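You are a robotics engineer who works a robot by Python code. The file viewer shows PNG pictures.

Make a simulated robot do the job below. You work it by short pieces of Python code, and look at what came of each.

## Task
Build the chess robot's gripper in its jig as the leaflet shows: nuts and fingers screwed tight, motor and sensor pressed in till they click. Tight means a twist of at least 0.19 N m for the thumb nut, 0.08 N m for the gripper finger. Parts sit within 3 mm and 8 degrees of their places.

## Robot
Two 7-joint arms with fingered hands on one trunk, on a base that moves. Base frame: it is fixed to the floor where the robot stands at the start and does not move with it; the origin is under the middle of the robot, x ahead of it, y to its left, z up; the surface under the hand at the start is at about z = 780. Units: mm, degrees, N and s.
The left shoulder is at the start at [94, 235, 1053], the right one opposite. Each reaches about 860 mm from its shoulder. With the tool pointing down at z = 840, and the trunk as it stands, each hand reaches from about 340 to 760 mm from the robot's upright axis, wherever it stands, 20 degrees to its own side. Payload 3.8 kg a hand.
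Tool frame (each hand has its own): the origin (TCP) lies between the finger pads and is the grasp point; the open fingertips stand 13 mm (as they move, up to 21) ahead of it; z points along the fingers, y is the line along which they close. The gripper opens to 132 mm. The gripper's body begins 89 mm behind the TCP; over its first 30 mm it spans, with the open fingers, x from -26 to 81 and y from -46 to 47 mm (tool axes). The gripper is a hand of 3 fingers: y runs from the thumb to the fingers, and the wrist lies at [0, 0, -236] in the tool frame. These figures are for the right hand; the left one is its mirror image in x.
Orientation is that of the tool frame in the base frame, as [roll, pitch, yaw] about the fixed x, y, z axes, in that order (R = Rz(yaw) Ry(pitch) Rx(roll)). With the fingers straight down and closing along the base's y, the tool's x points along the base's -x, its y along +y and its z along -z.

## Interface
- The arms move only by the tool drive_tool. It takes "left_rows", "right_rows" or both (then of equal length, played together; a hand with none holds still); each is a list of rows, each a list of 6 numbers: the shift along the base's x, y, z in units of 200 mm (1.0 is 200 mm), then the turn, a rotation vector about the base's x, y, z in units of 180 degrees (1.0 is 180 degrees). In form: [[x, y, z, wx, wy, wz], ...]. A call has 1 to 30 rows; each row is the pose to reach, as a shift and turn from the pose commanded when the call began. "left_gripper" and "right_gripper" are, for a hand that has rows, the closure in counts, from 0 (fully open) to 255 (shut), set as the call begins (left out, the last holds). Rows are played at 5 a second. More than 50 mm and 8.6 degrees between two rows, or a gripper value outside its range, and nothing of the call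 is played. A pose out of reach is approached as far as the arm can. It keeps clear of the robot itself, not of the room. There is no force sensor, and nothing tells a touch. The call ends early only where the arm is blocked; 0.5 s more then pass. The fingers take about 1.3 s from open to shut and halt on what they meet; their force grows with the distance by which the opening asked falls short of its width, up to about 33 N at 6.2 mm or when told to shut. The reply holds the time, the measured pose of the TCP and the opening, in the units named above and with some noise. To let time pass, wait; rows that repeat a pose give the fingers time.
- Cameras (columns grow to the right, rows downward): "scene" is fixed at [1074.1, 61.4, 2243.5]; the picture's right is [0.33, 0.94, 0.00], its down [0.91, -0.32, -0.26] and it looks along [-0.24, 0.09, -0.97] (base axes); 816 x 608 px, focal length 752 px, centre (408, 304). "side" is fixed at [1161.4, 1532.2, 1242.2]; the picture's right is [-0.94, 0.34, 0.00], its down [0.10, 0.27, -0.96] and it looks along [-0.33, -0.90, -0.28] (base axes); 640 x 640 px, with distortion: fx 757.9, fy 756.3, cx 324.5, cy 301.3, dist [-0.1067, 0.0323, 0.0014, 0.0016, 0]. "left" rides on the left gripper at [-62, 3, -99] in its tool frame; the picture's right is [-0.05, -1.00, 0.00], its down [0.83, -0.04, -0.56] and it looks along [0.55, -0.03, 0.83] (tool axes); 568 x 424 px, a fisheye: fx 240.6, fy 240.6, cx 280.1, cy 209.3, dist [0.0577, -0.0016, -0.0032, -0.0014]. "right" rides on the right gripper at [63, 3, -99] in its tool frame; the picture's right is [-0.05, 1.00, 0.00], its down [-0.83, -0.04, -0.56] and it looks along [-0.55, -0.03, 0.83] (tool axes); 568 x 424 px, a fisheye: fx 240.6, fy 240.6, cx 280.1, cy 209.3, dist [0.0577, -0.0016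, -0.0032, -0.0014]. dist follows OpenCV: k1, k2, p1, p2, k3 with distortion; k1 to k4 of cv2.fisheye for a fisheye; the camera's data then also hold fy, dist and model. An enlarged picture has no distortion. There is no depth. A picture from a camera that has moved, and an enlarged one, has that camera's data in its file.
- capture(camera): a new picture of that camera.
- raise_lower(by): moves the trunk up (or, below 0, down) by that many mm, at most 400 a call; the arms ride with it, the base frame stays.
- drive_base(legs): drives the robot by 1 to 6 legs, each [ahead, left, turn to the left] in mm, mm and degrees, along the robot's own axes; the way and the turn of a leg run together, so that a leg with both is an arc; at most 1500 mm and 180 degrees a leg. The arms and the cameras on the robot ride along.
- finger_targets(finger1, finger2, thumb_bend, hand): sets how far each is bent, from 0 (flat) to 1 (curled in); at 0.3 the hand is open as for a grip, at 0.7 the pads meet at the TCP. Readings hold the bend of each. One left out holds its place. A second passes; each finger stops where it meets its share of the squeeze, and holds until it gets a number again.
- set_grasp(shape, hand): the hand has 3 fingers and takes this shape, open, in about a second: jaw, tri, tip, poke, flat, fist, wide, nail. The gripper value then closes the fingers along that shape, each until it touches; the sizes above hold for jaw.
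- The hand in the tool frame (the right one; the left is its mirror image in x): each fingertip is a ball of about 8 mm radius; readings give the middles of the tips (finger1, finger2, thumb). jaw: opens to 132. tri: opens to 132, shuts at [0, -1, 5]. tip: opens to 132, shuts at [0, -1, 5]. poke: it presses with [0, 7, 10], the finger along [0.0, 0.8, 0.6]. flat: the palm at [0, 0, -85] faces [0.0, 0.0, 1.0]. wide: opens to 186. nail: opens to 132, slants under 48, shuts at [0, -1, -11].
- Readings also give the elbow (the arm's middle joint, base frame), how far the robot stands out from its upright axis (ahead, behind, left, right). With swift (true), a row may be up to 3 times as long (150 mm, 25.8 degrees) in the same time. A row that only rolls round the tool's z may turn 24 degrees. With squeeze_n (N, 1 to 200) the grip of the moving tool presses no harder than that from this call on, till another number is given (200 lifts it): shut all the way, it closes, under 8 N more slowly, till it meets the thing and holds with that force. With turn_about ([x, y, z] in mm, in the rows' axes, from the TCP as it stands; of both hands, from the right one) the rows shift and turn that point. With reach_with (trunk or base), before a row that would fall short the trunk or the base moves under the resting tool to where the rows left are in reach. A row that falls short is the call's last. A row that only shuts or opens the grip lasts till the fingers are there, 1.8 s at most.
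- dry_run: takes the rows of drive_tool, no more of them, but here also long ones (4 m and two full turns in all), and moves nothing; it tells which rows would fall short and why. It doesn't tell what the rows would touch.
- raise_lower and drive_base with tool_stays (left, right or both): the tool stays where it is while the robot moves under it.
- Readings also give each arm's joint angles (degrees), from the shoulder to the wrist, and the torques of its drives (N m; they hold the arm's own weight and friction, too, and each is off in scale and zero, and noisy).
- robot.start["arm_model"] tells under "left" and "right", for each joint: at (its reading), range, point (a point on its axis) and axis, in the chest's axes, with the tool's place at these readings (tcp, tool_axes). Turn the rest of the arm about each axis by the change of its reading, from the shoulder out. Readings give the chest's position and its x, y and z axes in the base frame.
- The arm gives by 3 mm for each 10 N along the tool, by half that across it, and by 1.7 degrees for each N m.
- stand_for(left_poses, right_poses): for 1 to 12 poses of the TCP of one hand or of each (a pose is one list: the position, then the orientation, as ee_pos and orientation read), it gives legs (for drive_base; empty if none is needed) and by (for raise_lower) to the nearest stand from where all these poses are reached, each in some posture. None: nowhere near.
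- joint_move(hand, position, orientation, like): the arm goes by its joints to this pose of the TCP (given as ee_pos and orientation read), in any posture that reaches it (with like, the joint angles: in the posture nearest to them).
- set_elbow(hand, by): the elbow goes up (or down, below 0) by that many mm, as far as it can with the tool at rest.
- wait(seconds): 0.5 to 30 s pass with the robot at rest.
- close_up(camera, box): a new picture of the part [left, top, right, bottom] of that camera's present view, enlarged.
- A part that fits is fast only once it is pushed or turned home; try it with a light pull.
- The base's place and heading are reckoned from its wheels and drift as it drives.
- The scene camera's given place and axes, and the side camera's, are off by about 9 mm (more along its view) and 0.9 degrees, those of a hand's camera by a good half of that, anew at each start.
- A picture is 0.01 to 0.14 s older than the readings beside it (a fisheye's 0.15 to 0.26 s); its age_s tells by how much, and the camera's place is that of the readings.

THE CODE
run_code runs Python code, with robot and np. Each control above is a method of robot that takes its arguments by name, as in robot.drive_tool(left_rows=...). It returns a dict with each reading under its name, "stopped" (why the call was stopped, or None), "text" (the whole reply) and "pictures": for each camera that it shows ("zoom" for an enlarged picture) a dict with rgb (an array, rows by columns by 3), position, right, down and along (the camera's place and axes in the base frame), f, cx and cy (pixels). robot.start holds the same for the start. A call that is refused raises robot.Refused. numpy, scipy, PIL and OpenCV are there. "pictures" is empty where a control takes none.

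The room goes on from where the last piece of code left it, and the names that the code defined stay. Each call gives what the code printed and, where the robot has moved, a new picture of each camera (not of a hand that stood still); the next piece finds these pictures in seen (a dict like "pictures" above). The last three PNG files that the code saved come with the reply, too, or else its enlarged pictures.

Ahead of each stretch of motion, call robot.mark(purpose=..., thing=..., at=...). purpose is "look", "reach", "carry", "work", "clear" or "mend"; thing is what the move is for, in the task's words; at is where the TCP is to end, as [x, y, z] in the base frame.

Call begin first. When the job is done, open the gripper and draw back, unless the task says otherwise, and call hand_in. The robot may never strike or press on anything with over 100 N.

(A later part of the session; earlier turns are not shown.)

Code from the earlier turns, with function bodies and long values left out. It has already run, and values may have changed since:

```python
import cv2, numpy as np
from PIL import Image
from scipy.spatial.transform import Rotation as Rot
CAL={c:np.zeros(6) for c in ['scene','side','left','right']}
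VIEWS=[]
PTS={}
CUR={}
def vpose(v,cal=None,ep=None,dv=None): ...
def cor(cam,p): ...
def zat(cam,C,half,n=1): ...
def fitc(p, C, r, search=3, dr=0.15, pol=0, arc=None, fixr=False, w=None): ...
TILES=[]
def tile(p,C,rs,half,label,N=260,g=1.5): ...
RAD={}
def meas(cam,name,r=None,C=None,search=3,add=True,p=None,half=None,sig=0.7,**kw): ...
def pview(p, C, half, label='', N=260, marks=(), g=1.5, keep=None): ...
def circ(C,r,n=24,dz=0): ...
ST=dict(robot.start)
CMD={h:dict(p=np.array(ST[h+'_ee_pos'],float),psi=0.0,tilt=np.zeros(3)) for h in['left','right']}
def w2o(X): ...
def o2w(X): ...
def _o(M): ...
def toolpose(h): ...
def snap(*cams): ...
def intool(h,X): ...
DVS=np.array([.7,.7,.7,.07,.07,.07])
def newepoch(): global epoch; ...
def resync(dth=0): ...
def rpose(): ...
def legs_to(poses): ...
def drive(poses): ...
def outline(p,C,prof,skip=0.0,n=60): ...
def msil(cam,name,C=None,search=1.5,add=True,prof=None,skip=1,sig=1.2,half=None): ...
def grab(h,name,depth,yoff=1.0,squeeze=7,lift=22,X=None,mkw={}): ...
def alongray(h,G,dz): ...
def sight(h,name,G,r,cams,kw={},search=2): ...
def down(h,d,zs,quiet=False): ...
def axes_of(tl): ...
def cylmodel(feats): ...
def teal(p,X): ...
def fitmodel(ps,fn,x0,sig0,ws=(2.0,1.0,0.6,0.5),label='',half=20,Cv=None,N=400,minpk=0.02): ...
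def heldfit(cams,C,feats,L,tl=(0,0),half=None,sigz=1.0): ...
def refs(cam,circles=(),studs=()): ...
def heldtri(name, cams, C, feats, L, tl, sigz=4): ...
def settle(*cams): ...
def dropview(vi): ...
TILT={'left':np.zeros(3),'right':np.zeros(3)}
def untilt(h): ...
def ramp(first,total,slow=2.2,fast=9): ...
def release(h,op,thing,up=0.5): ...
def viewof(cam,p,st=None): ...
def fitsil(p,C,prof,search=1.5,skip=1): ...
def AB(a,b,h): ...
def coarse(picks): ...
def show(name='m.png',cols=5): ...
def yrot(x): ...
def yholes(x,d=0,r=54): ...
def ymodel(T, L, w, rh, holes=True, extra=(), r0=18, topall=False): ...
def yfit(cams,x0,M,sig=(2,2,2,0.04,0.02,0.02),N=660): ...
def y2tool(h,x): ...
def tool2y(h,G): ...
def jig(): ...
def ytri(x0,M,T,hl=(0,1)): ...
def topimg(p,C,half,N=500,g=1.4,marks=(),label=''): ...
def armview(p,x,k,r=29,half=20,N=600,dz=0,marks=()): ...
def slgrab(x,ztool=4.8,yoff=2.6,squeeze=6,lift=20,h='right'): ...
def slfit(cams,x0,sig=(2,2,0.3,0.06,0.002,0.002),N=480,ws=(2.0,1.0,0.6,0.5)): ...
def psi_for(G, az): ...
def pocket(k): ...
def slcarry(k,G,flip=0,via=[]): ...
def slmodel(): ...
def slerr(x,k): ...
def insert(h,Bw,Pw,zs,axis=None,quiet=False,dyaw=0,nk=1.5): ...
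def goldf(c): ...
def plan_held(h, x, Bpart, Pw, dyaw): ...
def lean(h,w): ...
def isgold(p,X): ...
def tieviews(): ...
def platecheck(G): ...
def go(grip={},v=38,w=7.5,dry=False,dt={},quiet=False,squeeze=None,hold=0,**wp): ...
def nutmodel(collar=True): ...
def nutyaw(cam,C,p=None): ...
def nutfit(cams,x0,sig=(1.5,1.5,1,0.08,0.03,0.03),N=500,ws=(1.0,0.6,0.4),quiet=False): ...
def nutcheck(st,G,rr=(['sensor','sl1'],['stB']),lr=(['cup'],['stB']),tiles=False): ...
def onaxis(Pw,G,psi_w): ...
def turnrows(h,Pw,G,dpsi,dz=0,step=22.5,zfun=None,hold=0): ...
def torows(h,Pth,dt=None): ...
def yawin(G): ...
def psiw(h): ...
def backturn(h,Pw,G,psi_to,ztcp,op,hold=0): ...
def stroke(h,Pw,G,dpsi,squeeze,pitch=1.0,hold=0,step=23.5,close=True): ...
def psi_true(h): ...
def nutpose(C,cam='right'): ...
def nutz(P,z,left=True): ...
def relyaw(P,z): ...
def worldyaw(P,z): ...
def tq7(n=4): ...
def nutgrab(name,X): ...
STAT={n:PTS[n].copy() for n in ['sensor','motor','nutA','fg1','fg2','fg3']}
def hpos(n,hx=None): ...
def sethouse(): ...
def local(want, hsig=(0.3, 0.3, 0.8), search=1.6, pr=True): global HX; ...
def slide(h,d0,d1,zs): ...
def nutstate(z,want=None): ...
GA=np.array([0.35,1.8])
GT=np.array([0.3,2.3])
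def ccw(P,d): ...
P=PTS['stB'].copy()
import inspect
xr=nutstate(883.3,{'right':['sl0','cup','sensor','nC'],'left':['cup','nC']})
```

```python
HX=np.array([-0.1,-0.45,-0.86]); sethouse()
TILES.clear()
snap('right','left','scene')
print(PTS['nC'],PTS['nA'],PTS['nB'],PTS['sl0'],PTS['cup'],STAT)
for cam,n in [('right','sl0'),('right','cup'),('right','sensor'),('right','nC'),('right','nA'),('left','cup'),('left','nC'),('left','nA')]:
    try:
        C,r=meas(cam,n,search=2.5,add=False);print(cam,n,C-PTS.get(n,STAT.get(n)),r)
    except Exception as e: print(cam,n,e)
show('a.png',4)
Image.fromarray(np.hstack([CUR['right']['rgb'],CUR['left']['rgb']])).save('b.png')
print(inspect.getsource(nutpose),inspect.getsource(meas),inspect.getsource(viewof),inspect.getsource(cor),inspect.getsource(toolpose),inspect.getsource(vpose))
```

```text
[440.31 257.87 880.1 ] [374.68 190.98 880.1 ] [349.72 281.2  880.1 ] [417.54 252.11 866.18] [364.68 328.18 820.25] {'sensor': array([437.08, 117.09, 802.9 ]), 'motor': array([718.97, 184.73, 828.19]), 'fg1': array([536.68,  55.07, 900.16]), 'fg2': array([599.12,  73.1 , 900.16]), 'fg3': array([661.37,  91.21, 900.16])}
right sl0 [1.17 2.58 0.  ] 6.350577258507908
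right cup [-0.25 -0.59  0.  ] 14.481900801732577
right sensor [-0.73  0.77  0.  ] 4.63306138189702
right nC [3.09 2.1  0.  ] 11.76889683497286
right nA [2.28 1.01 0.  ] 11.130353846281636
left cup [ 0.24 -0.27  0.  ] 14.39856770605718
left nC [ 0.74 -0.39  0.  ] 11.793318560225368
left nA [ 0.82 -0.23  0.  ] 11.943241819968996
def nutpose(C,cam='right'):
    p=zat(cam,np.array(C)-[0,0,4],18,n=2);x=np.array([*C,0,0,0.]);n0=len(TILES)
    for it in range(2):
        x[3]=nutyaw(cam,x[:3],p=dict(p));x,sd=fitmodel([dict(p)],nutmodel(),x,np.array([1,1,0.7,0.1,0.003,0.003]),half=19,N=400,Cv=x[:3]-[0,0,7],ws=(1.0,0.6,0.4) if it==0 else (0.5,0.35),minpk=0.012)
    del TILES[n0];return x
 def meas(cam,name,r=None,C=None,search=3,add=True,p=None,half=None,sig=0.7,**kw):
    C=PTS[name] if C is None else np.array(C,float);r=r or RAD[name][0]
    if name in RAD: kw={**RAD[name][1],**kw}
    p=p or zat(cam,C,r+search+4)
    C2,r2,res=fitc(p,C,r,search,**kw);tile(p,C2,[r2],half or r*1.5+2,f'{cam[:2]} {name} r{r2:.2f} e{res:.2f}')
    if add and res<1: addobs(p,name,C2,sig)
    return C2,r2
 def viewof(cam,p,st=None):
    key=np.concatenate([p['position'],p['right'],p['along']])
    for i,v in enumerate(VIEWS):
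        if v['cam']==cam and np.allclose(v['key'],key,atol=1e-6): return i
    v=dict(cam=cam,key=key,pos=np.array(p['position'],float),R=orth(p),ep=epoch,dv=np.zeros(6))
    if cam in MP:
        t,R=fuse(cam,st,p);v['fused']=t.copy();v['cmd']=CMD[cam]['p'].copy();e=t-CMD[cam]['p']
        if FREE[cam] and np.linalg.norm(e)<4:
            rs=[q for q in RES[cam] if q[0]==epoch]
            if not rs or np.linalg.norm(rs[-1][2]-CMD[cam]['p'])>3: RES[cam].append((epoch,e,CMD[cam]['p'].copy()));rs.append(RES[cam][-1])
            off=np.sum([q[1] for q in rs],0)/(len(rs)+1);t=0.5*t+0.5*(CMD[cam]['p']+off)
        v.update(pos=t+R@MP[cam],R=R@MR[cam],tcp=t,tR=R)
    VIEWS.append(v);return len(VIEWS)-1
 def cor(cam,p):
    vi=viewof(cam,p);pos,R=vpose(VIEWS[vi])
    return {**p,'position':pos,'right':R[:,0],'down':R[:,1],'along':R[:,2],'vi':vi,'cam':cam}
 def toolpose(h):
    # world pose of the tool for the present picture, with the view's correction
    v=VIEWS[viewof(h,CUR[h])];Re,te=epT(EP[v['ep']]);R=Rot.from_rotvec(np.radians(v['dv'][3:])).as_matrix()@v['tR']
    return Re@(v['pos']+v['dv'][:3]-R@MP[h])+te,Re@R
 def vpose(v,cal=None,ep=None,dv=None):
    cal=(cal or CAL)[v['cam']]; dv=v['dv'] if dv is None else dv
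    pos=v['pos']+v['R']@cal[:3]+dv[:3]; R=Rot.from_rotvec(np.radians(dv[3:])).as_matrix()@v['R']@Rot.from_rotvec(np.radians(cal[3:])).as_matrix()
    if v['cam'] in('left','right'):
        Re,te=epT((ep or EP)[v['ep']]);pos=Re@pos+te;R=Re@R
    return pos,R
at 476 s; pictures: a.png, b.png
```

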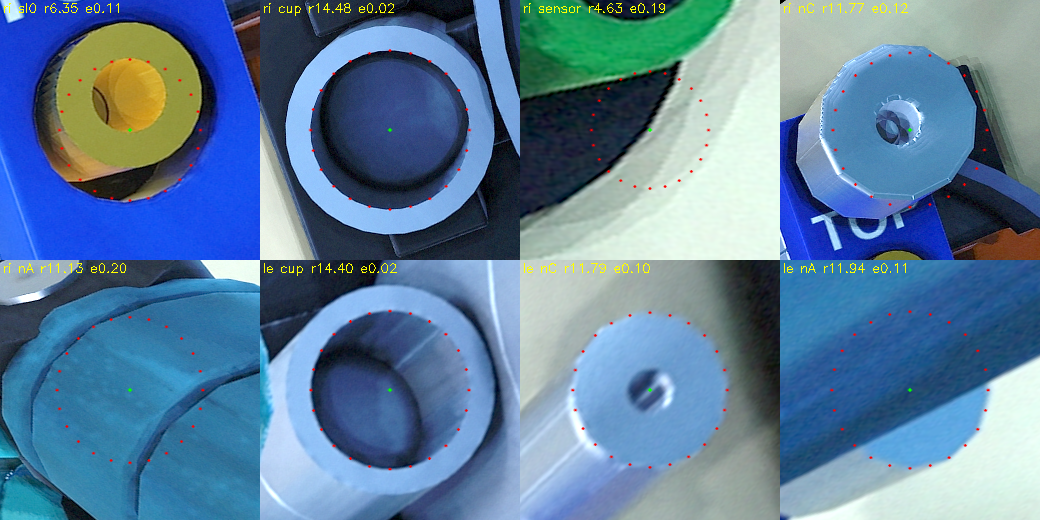

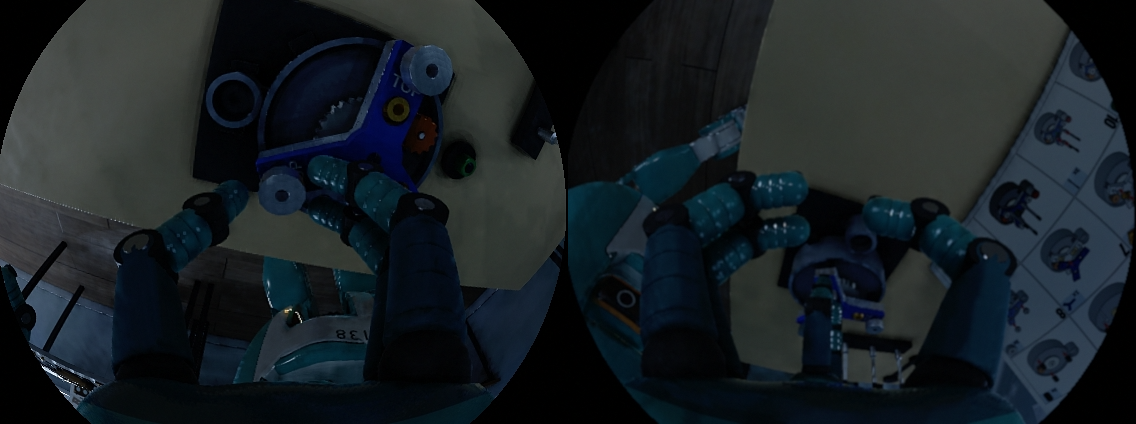

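```python
for c in ['right','left']:
    for v in VIEWS[-12:]:
        if v['cam']==c and np.linalg.norm(v['pos']-VIEWS[viewof(c,CUR[c])]['pos'])<3: print(c,v['dv']); v['dv']=np.zeros(6)
HX=np.array([-0.1,-0.45,-0.86]); sethouse();TILES.clear()
local({'right':['sl0','cup','sensor','nC'],'left':['cup','nC']},search=2.2)
xr=nutpose([*P[:2],883.3]);print('nut',xr[:3],'off axis',xr[:2]-P[:2],'yaw %.1f'%(np.degrees(xr[3])%30),'in tool',intool('right',xr[:3]),'arm err',toolpose('right')[0]-o2w(CMD['right']['p']))
show('a.png',4)
```

```text
right [ 1.23 -1.1  -0.32 -0.12 -0.54 -0.05]
left [-0.01  0.01  0.4  -0.05 -0.01  0.01]
left [ 0.09 -0.07  0.39 -0.02 -0.01  0.01]
left [0. 0. 0. 0. 0. 0.]
left [0. 0. 0. 0. 0. 0.]
left [-0.15 -0.52 -0.51 -0.05  0.1   0.15]
housing [-0.17 -0.46 -0.02] off: [('ri', 'sl0', 0.77), ('ri', 'cup', 0.31), ('ri', 'nC', 1.95), ('le', 'nC', 0.87)] median 0.54
nut [350.62 280.16 883.13] off axis [ 0.92 -1.  ] yaw 26.4 in tool [ 1.33  1.7  -0.28] arm err [ 0.23 -1.67 -1.61]
at 476 s; pictures: a.png
```

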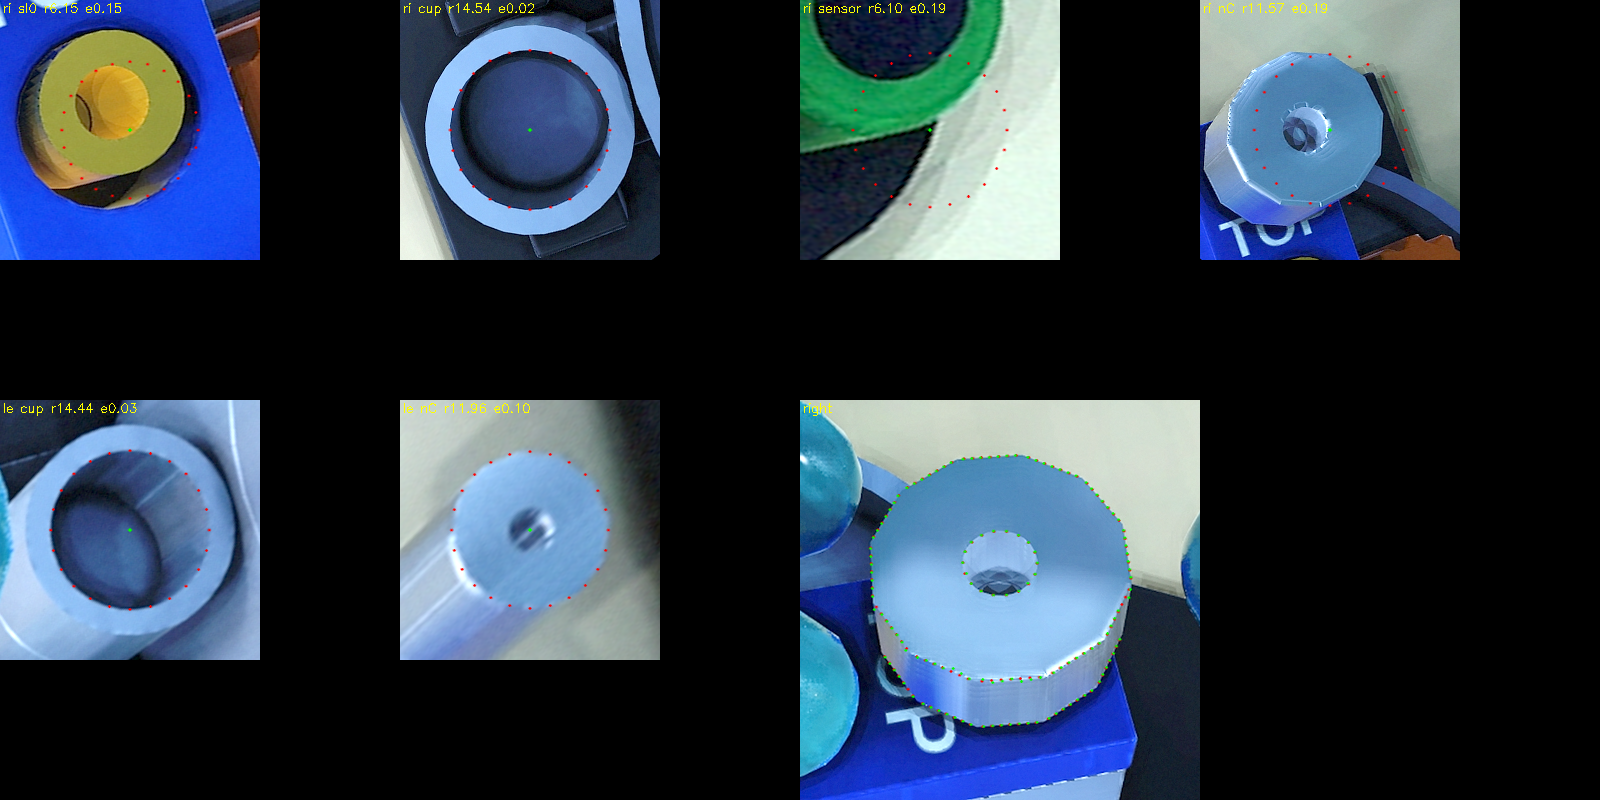

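```python
print(ST['right_ee_pos'],ST['right_orientation'],CMD['right'],TILT,ST['right_joint angles'])
p=CUR['right'];print(p['position'],p['right'],p['along'])
v=VIEWS[viewof('right',p)];print(v['pos'],v['R'],v['dv'],CAL['right'])
for c in ['right','left']:
    VIEWS[viewof(c,CUR[c])]['dv']=np.zeros(6)
HX=np.array([-0.1,-0.45,-0.86]); sethouse();TILES.clear()
for cam,n in [('right','sl0'),('right','cup'),('right','sensor'),('right','nC')]:
    X=PTS.get(n,STAT.get(n));p=zat(cam,X,25);tile(p,X,[RAD[n][0]],25,n)
show('a.png',4)
```

```text
[329.2, 274.6, 884.1] [179.8, 0.1, 41.1] {'p': array([329.74, 274.83, 884.45]), 'psi': np.float64(221.01095374574393), 'tilt': array([0., 0., 0.])} {'left': array([0., 0., 0.]), 'right': array([0., 0., 0.])} [120.5, 48.5, -69.6, 116.0, 100.3, -93.5, -164.0]
[378.5 312.7 983.4] [ 0.62 -0.79  0.  ] [-0.44 -0.34 -0.83]
[378.33 313.29 983.13] [[ 0.62 -0.66 -0.44]
 [-0.79 -0.51 -0.34]
 [ 0.    0.56 -0.83]] [ 0.79 -1.52 -1.38 -0.06 -0.12 -0.57] [ 1.03  3.33 -2.21  0.38 -0.08  0.47]
at 476 s; pictures: a.png
```

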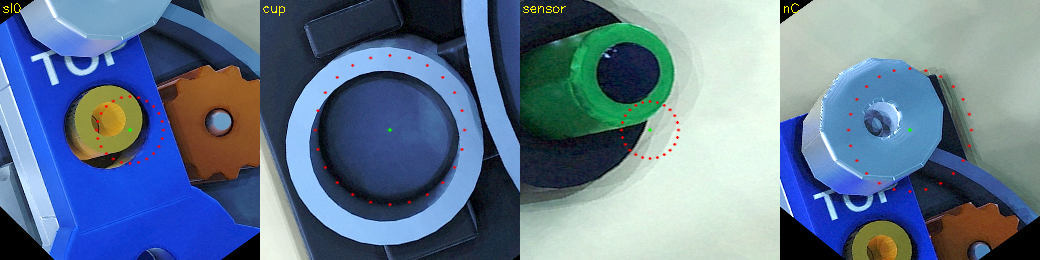

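```python
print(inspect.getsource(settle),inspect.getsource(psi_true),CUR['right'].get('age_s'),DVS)
v=VIEWS[viewof('right',CUR['right'])]
Rz=Rot.from_euler('z',-3.2,degrees=True);Po=w2o(P)
v['pos']=Po+Rz.apply(v['pos']-Po);v['R']=Rz.as_matrix()@v['R'];v['tR']=Rz.as_matrix()@v['tR']
TILES.clear()
local({'right':['sl0','cup','sensor','nC'],'left':['cup','nC']},search=2.2)
xr=nutpose([*P[:2],883.3]);print('nut',xr[:3],'off axis',xr[:2]-P[:2],'yaw %.1f'%(np.degrees(xr[3])%30),'in tool',intool('right',xr[:3]),'arm err',toolpose('right')[0]-o2w(CMD['right']['p']))
show('a.png',4)
```

```text
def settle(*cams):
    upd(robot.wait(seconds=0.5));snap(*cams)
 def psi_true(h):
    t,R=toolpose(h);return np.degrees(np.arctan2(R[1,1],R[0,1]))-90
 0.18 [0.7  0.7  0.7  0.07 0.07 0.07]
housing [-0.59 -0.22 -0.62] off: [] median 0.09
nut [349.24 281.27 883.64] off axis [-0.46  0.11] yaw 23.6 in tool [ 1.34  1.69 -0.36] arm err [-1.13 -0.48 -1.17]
at 476 s; pictures: a.png
```

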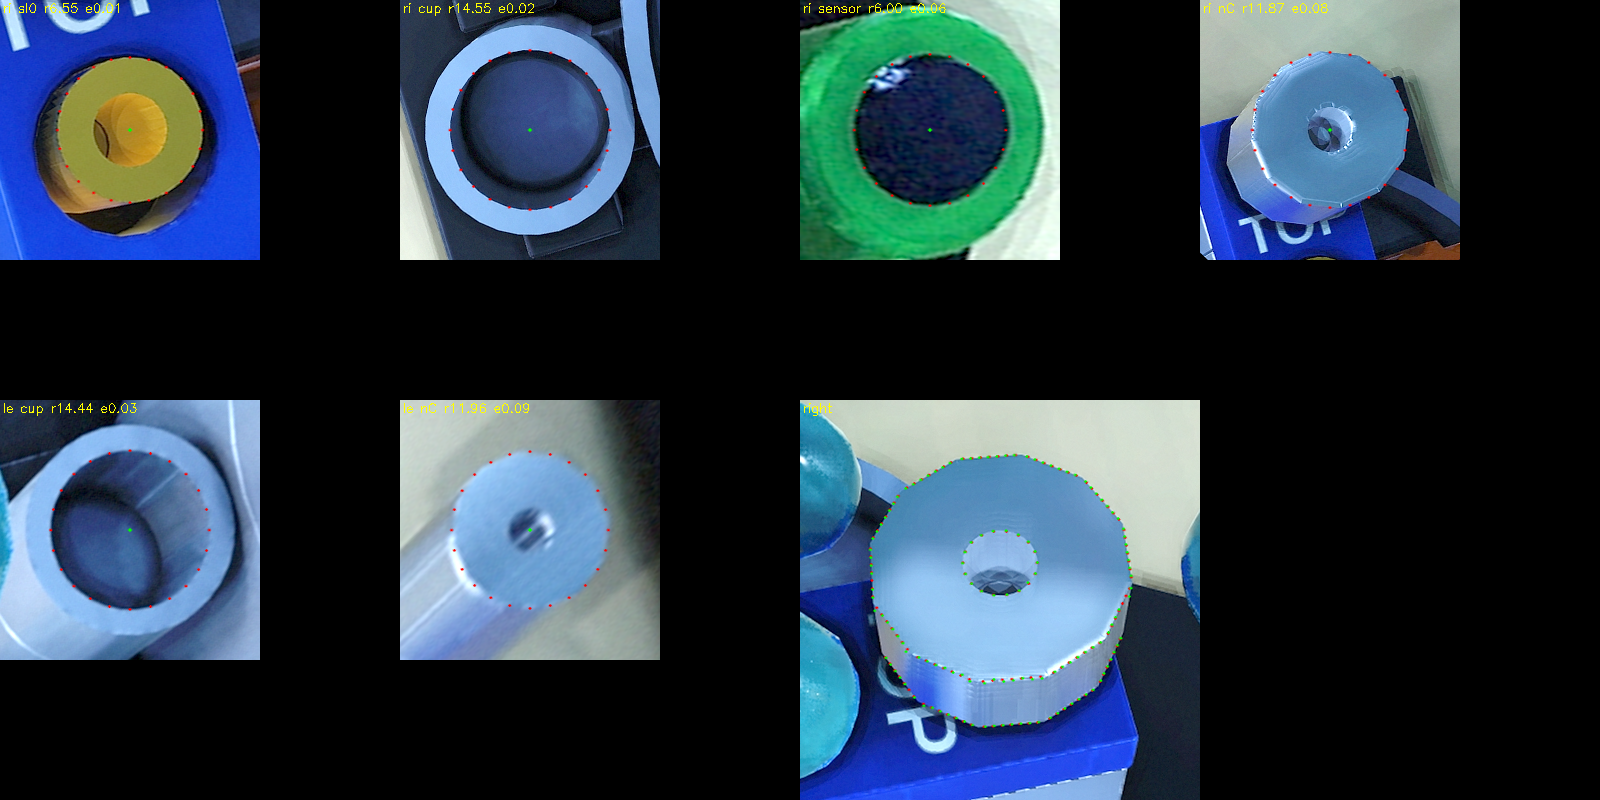

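```python
robot.mark(purpose='work',thing='thumb nut',at=[float(P[0]),float(P[1]),883.0])
CMD['right']['p'][2]+=0.0
stroke('right',P,GA,-328,9,pitch=0.6)
backturn('right',P,GA,219,882.25+1.9,30,hold=2)
TILES.clear()
xr=nutstate(882.3,{'right':['sl0','cup','sensor','nC'],'left':['cup','nC']})
show('a.png',4)
```

```text
t 4.6 psi -109 j7 159.2 tq7 -0.04 open 14.7 err [-0.07 -0.39  0.2 ]
housing [-0.17  0.08 -0.84] off: [] median 0.06
nut [349.79 281.81 882.6 ] off axis [0.09 0.65] yaw 29.8 hand-nut 20.8 in tool [1.47 1.95 0.39] arm err [-0.87  0.06 -1.15]
at 486 s; pictures: scene, side, a.png
```

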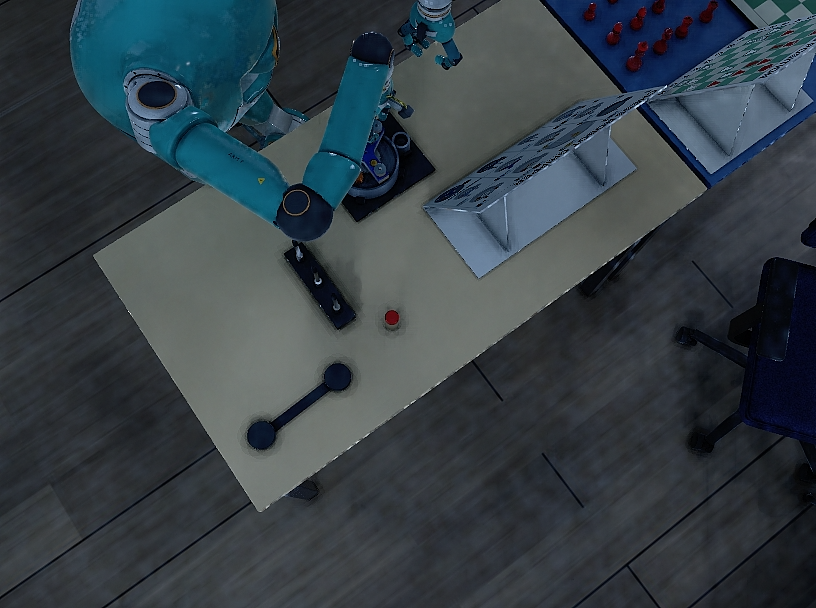

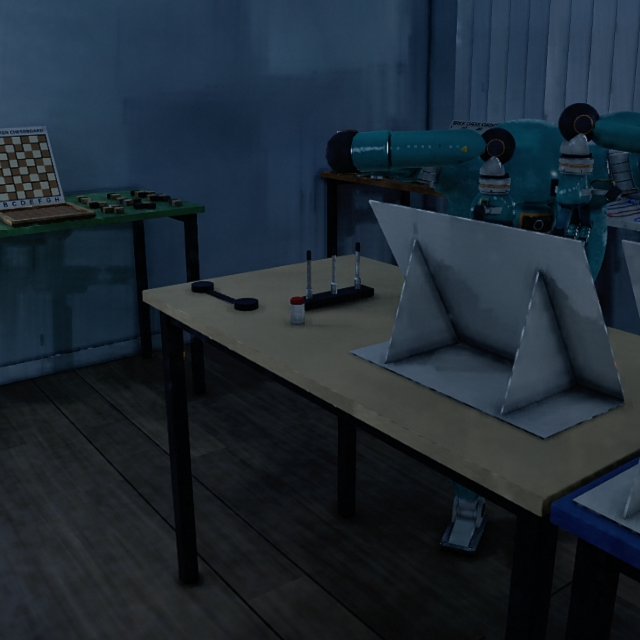

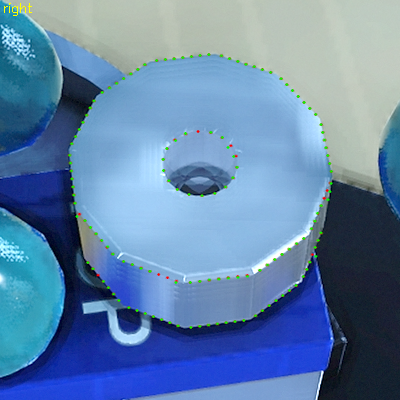

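```python
stroke('right',P,GA,-328,9)
backturn('right',P,GA,219,881.4+2.0,30,hold=2)
TILES.clear()
xr=nutstate(881.5,{'right':['sl0','cup','sensor','nC'],'left':['cup','nC']})
show('a.png',4)
```

```text
t 4.1 psi -109 j7 159.2 tq7 -0.16 open 15.2 err [-1.37 -1.19 -0.94]
housing [-0.4   0.08 -0.76] off: [] median 0.07
nut [349.44 281.67 881.71] off axis [-0.26  0.51] yaw 14.5 hand-nut 5.5 in tool [0.81 0.51 1.11] arm err [ 0.2  -0.79 -0.59]
at 494 s; pictures: scene, side, a.png
```

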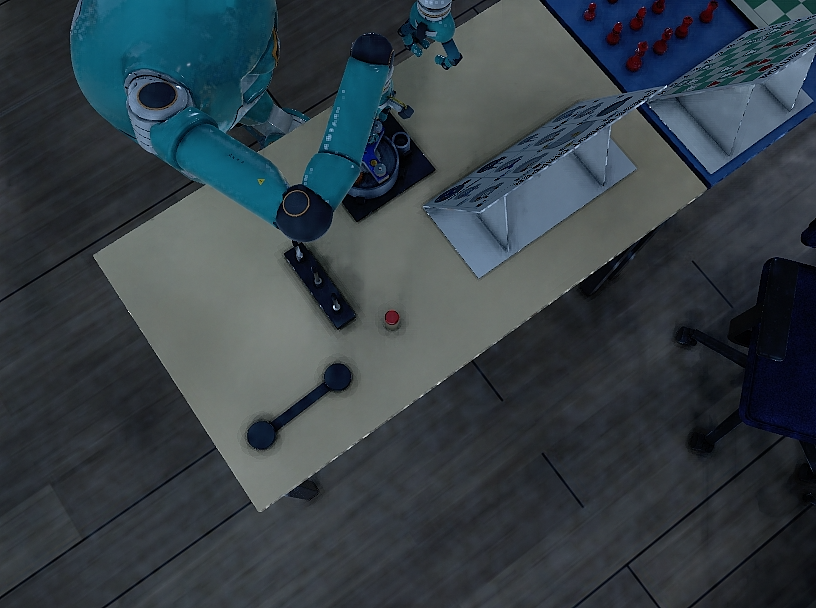

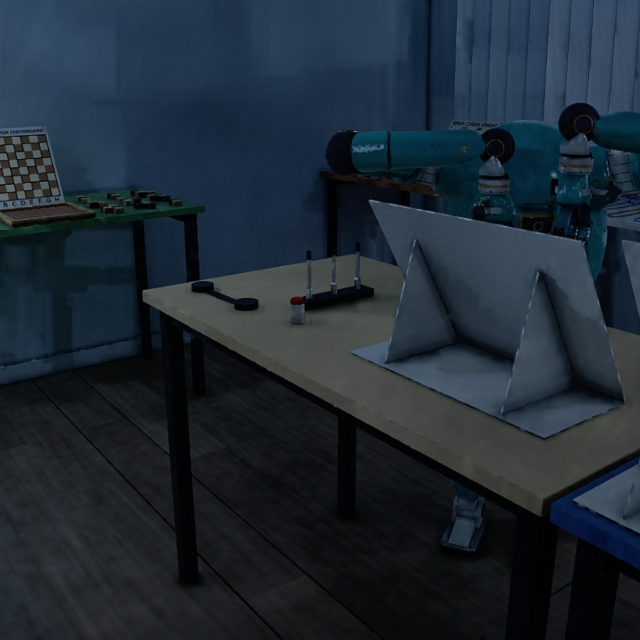

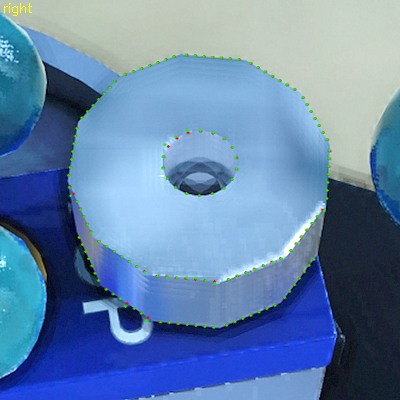

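```python
stroke('right',P,GA,-328,9)
backturn('right',P,GA,219,880.55+1.9,30,hold=2)
TILES.clear()
xr=nutstate(880.7,{'right':['sl0','cup','sensor','nC'],'left':['cup','nC']})
show('a.png',4)
```

```text
t 4.3 psi -109 j7 159.7 tq7 -0.09 open 15.5 err [ 1.83 -0.29 -0.69]
housing [-0.22  0.12 -0.82] off: [] median 0.04
nut [349.73 281.88 880.83] off axis [0.03 0.72] yaw 29.9 hand-nut 20.8 in tool [0.71 1.62 1.75] arm err [-0.14  0.35  0.14]
at 503 s; pictures: scene, side, a.png
```

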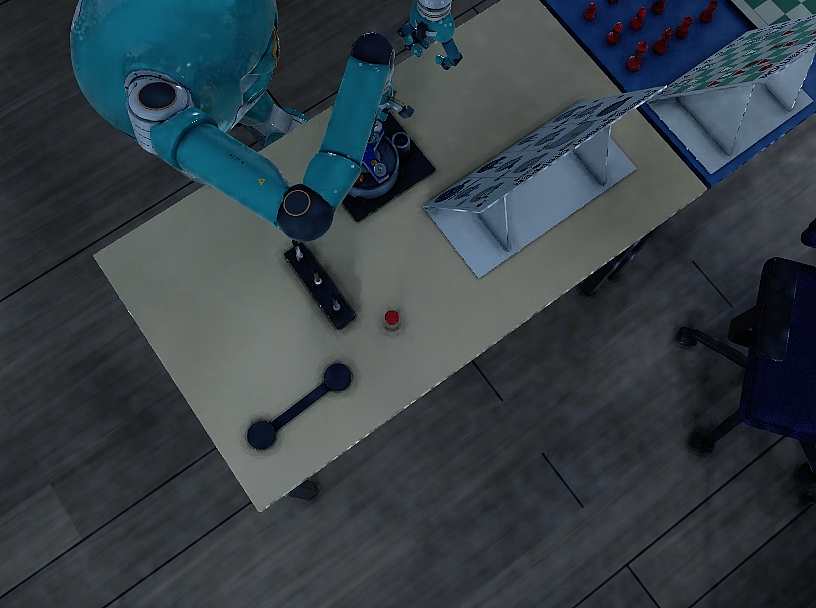

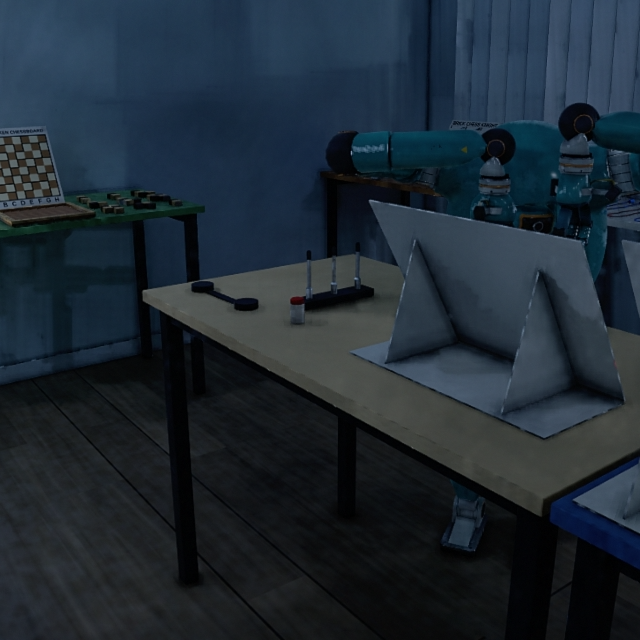

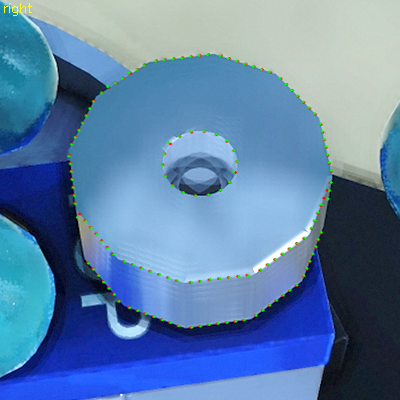

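```python
P=np.array([349.7,281.6,876.12])
stroke('right',P,GT,-280,30,pitch=0.7,step=22)
tq7(3)
snap('right','left');TILES.clear()
```

```text
t 4.3 psi -61 j7 112.8 tq7 0.11 open 16.4 err [ 0.44  0.2  -1.61]
tq7 [0.11, 0.11, 0.04] mean 0.087
at 509 s; pictures: scene, right, side
```

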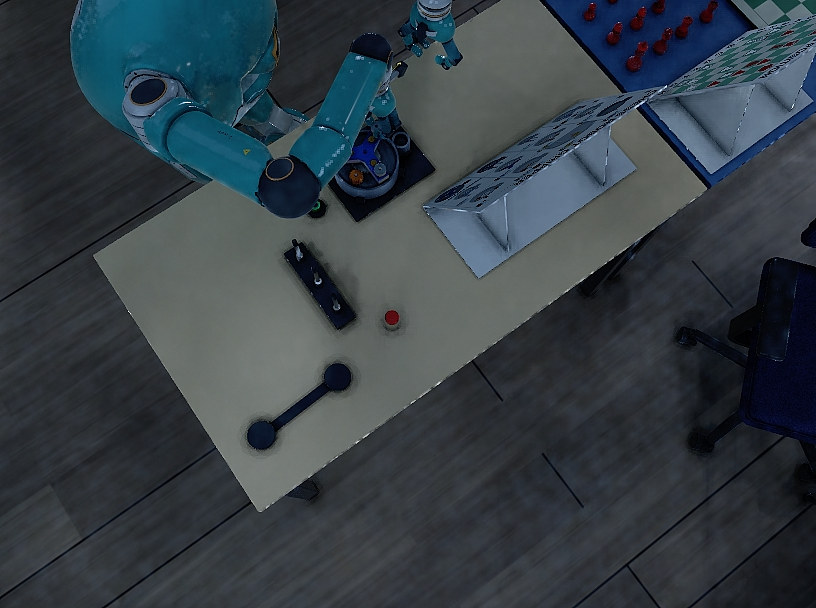

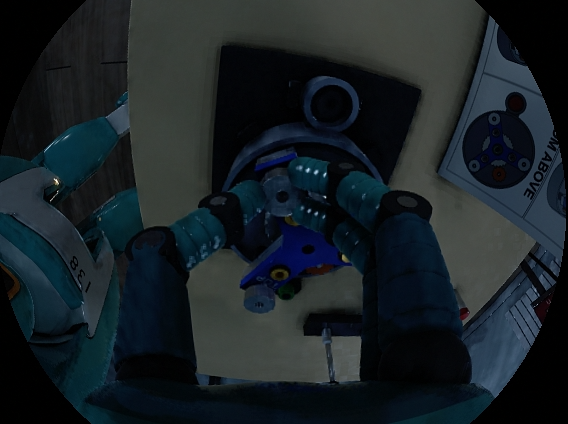

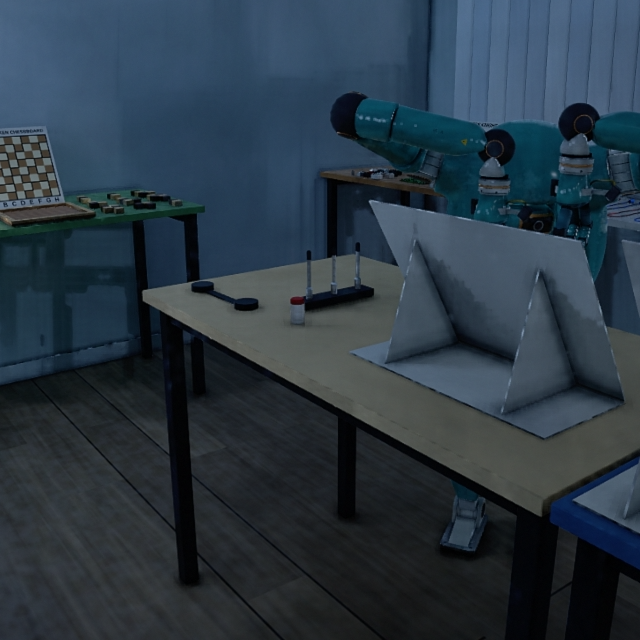

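```python
y0=worldyaw(P,880.1);TILES.clear()
stroke('right',ccw(P,0.5),GT,-36,30,pitch=0.3,step=12,close=False)
tq7(3)
y1=worldyaw(P,880.1);print(y0,y1,(y0-y1)%30);show('a.png',4)
```

```text
t 1.2 psi -97 j7 147.7 tq7 0.32 open 16.1 err [ 0.08  1.93 -1.28]
tq7 [0.32, 0.26, 0.24] mean 0.273
8.03428429944041 11.853006686030923 26.181277613409485
at 511 s; pictures: scene, right, side, a.png
```

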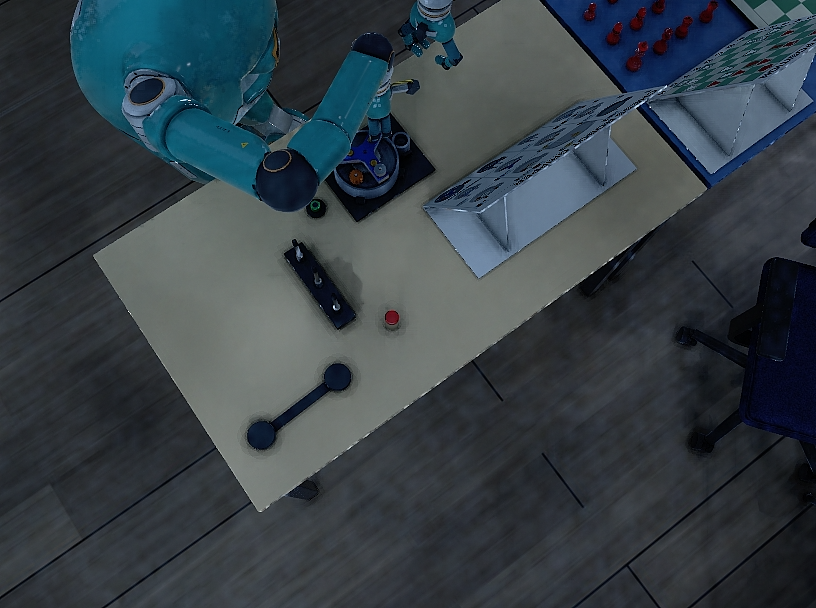

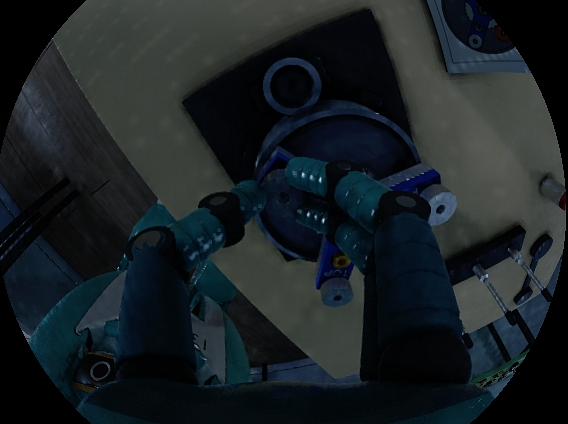

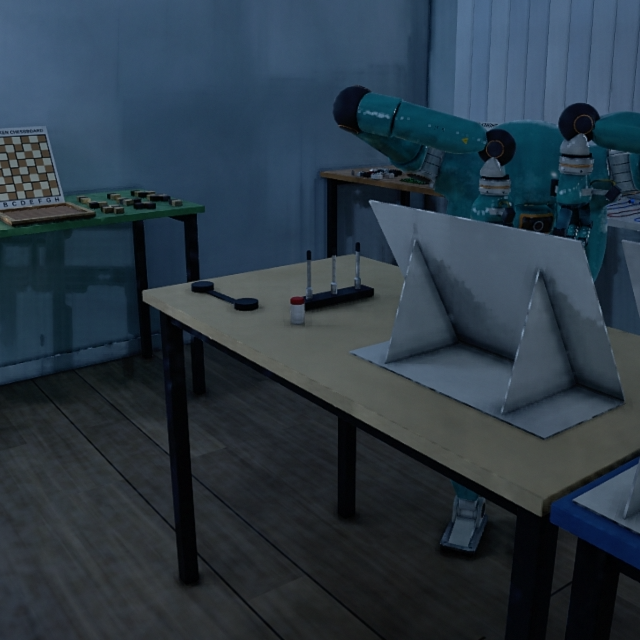

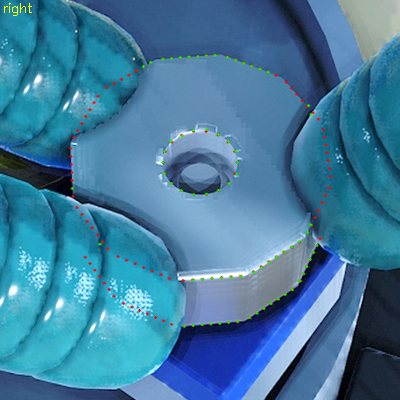

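```python
snap('right','left','scene');TILES.clear()
p=zat('right',PTS['cup']-[0,0,10],30);Image.fromarray(np.clip(p['rgb'].astype(float)*2.5,0,255).astype(np.uint8)).save('a.png')
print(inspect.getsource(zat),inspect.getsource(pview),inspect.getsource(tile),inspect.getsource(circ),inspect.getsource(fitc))
r=robot.close_up(camera='left',box=[390,30,568,424]);z=r['pictures']['zoom']['rgb'];print(z.shape)
Image.fromarray(np.clip(z.astype(float)*2.2,0,255).astype(np.uint8)).save('b.png')
import os;print([f for f in os.listdir('.') if not f[0].isdigit()][:60])
```

```text
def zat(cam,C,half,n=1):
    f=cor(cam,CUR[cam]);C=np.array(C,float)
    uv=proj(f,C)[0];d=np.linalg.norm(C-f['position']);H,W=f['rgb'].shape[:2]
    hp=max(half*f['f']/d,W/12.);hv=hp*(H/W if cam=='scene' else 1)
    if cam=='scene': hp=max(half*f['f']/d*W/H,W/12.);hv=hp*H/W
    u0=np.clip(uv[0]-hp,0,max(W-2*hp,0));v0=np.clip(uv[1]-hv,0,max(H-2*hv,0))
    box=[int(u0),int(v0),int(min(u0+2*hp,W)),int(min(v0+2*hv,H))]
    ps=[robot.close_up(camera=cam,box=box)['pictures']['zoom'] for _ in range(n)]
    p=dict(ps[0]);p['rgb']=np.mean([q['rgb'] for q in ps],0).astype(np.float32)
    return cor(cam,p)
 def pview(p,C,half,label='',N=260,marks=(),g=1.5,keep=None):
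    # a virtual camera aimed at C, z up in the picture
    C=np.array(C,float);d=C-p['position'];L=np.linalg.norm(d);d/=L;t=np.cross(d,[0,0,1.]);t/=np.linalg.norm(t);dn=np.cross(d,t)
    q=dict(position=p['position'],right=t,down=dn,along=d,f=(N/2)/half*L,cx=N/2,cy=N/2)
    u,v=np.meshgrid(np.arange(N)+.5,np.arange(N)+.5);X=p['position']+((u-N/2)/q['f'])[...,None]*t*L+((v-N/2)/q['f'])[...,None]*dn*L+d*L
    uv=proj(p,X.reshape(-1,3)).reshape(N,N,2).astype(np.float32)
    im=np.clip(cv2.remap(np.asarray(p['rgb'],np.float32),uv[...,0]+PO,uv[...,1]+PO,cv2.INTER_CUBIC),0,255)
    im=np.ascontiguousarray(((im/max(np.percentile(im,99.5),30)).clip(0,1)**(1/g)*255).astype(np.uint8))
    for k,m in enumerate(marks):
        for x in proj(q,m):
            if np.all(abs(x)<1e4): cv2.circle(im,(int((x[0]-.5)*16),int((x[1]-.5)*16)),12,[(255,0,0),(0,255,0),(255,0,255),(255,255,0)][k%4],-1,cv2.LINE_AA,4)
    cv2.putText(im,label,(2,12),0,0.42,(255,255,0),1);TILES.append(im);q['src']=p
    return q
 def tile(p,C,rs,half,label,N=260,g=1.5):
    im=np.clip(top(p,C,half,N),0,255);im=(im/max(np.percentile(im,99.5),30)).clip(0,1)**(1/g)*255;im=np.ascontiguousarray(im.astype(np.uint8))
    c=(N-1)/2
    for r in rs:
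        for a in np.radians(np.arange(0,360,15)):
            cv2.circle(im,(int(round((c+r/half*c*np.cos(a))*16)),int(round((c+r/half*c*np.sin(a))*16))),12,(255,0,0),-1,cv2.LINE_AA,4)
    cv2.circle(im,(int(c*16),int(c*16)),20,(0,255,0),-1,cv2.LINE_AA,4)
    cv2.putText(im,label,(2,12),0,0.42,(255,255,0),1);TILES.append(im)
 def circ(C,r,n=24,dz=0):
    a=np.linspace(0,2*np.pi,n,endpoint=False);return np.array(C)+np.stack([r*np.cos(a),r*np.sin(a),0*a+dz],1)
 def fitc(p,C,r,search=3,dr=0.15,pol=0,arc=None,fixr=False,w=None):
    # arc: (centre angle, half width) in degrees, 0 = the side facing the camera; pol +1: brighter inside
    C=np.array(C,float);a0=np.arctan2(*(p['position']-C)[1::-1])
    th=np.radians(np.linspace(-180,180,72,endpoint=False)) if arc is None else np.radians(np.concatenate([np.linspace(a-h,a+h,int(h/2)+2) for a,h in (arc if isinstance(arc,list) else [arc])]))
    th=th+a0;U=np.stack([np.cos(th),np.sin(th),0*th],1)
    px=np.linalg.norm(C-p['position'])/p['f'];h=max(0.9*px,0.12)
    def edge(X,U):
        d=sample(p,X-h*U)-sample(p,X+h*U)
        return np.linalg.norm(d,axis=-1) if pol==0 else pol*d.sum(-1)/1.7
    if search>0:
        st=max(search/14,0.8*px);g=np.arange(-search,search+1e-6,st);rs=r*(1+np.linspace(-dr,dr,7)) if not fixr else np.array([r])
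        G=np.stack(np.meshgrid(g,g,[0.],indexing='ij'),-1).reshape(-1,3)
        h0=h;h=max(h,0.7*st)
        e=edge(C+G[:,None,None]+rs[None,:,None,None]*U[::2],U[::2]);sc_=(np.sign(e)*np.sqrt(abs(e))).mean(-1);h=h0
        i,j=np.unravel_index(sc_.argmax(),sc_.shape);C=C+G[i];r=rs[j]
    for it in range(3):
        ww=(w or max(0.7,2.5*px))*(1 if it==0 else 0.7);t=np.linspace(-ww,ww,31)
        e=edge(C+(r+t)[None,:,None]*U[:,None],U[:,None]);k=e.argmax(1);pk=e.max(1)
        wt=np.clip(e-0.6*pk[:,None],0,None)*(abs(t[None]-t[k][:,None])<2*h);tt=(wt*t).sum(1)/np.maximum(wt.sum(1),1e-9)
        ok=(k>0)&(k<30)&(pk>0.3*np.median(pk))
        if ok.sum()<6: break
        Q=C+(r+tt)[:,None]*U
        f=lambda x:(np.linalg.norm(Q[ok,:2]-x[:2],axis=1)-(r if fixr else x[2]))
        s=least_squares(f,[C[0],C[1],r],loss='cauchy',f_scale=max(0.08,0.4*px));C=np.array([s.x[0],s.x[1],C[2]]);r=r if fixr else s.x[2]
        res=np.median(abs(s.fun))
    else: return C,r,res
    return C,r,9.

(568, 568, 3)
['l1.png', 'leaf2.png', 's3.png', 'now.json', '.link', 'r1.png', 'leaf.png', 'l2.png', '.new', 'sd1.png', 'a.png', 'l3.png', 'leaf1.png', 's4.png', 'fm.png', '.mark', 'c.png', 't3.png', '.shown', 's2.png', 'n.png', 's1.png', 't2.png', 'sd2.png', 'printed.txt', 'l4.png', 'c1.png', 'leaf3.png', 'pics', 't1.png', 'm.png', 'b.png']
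at 511 s; pictures: a.png, b.png
```

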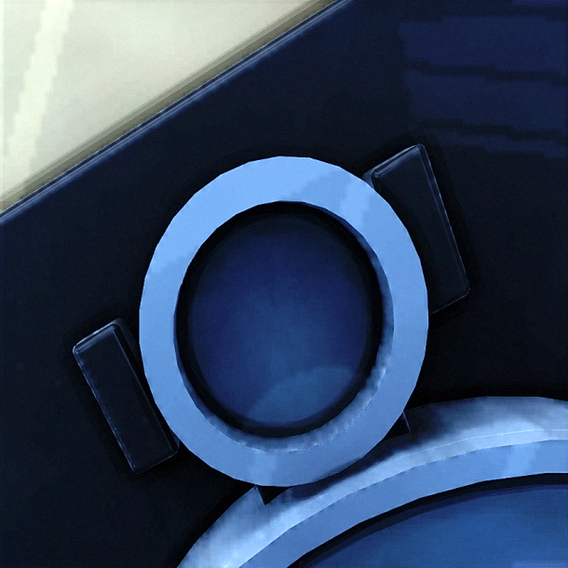

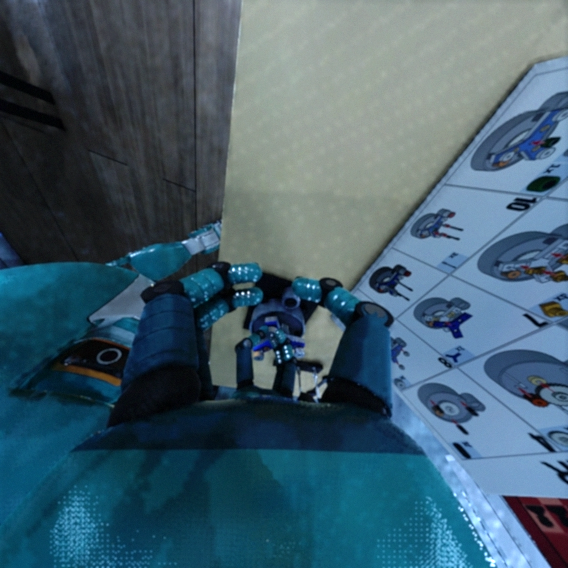

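View /leaf.png

```text
The path /leaf.png does not exist. Please provide a valid path.
```

```python
print(os.getcwd())
for f in ['leaf.png','leaf1.png','leaf2.png','leaf3.png']: print(f,Image.open(f).size)
for s,d in [('leaf.png','a.png'),('leaf2.png','b.png'),('leaf3.png','c.png')]:
    im=Image.open(s); im.thumbnail((2000,2000)); im.save(d)
```

```text
/workdir/runs/start0
leaf.png (1400, 900)
leaf1.png (2100, 520)
leaf2.png (2100, 500)
leaf3.png (2100, 480)
at 511 s; pictures: a.png, b.png, c.png
```

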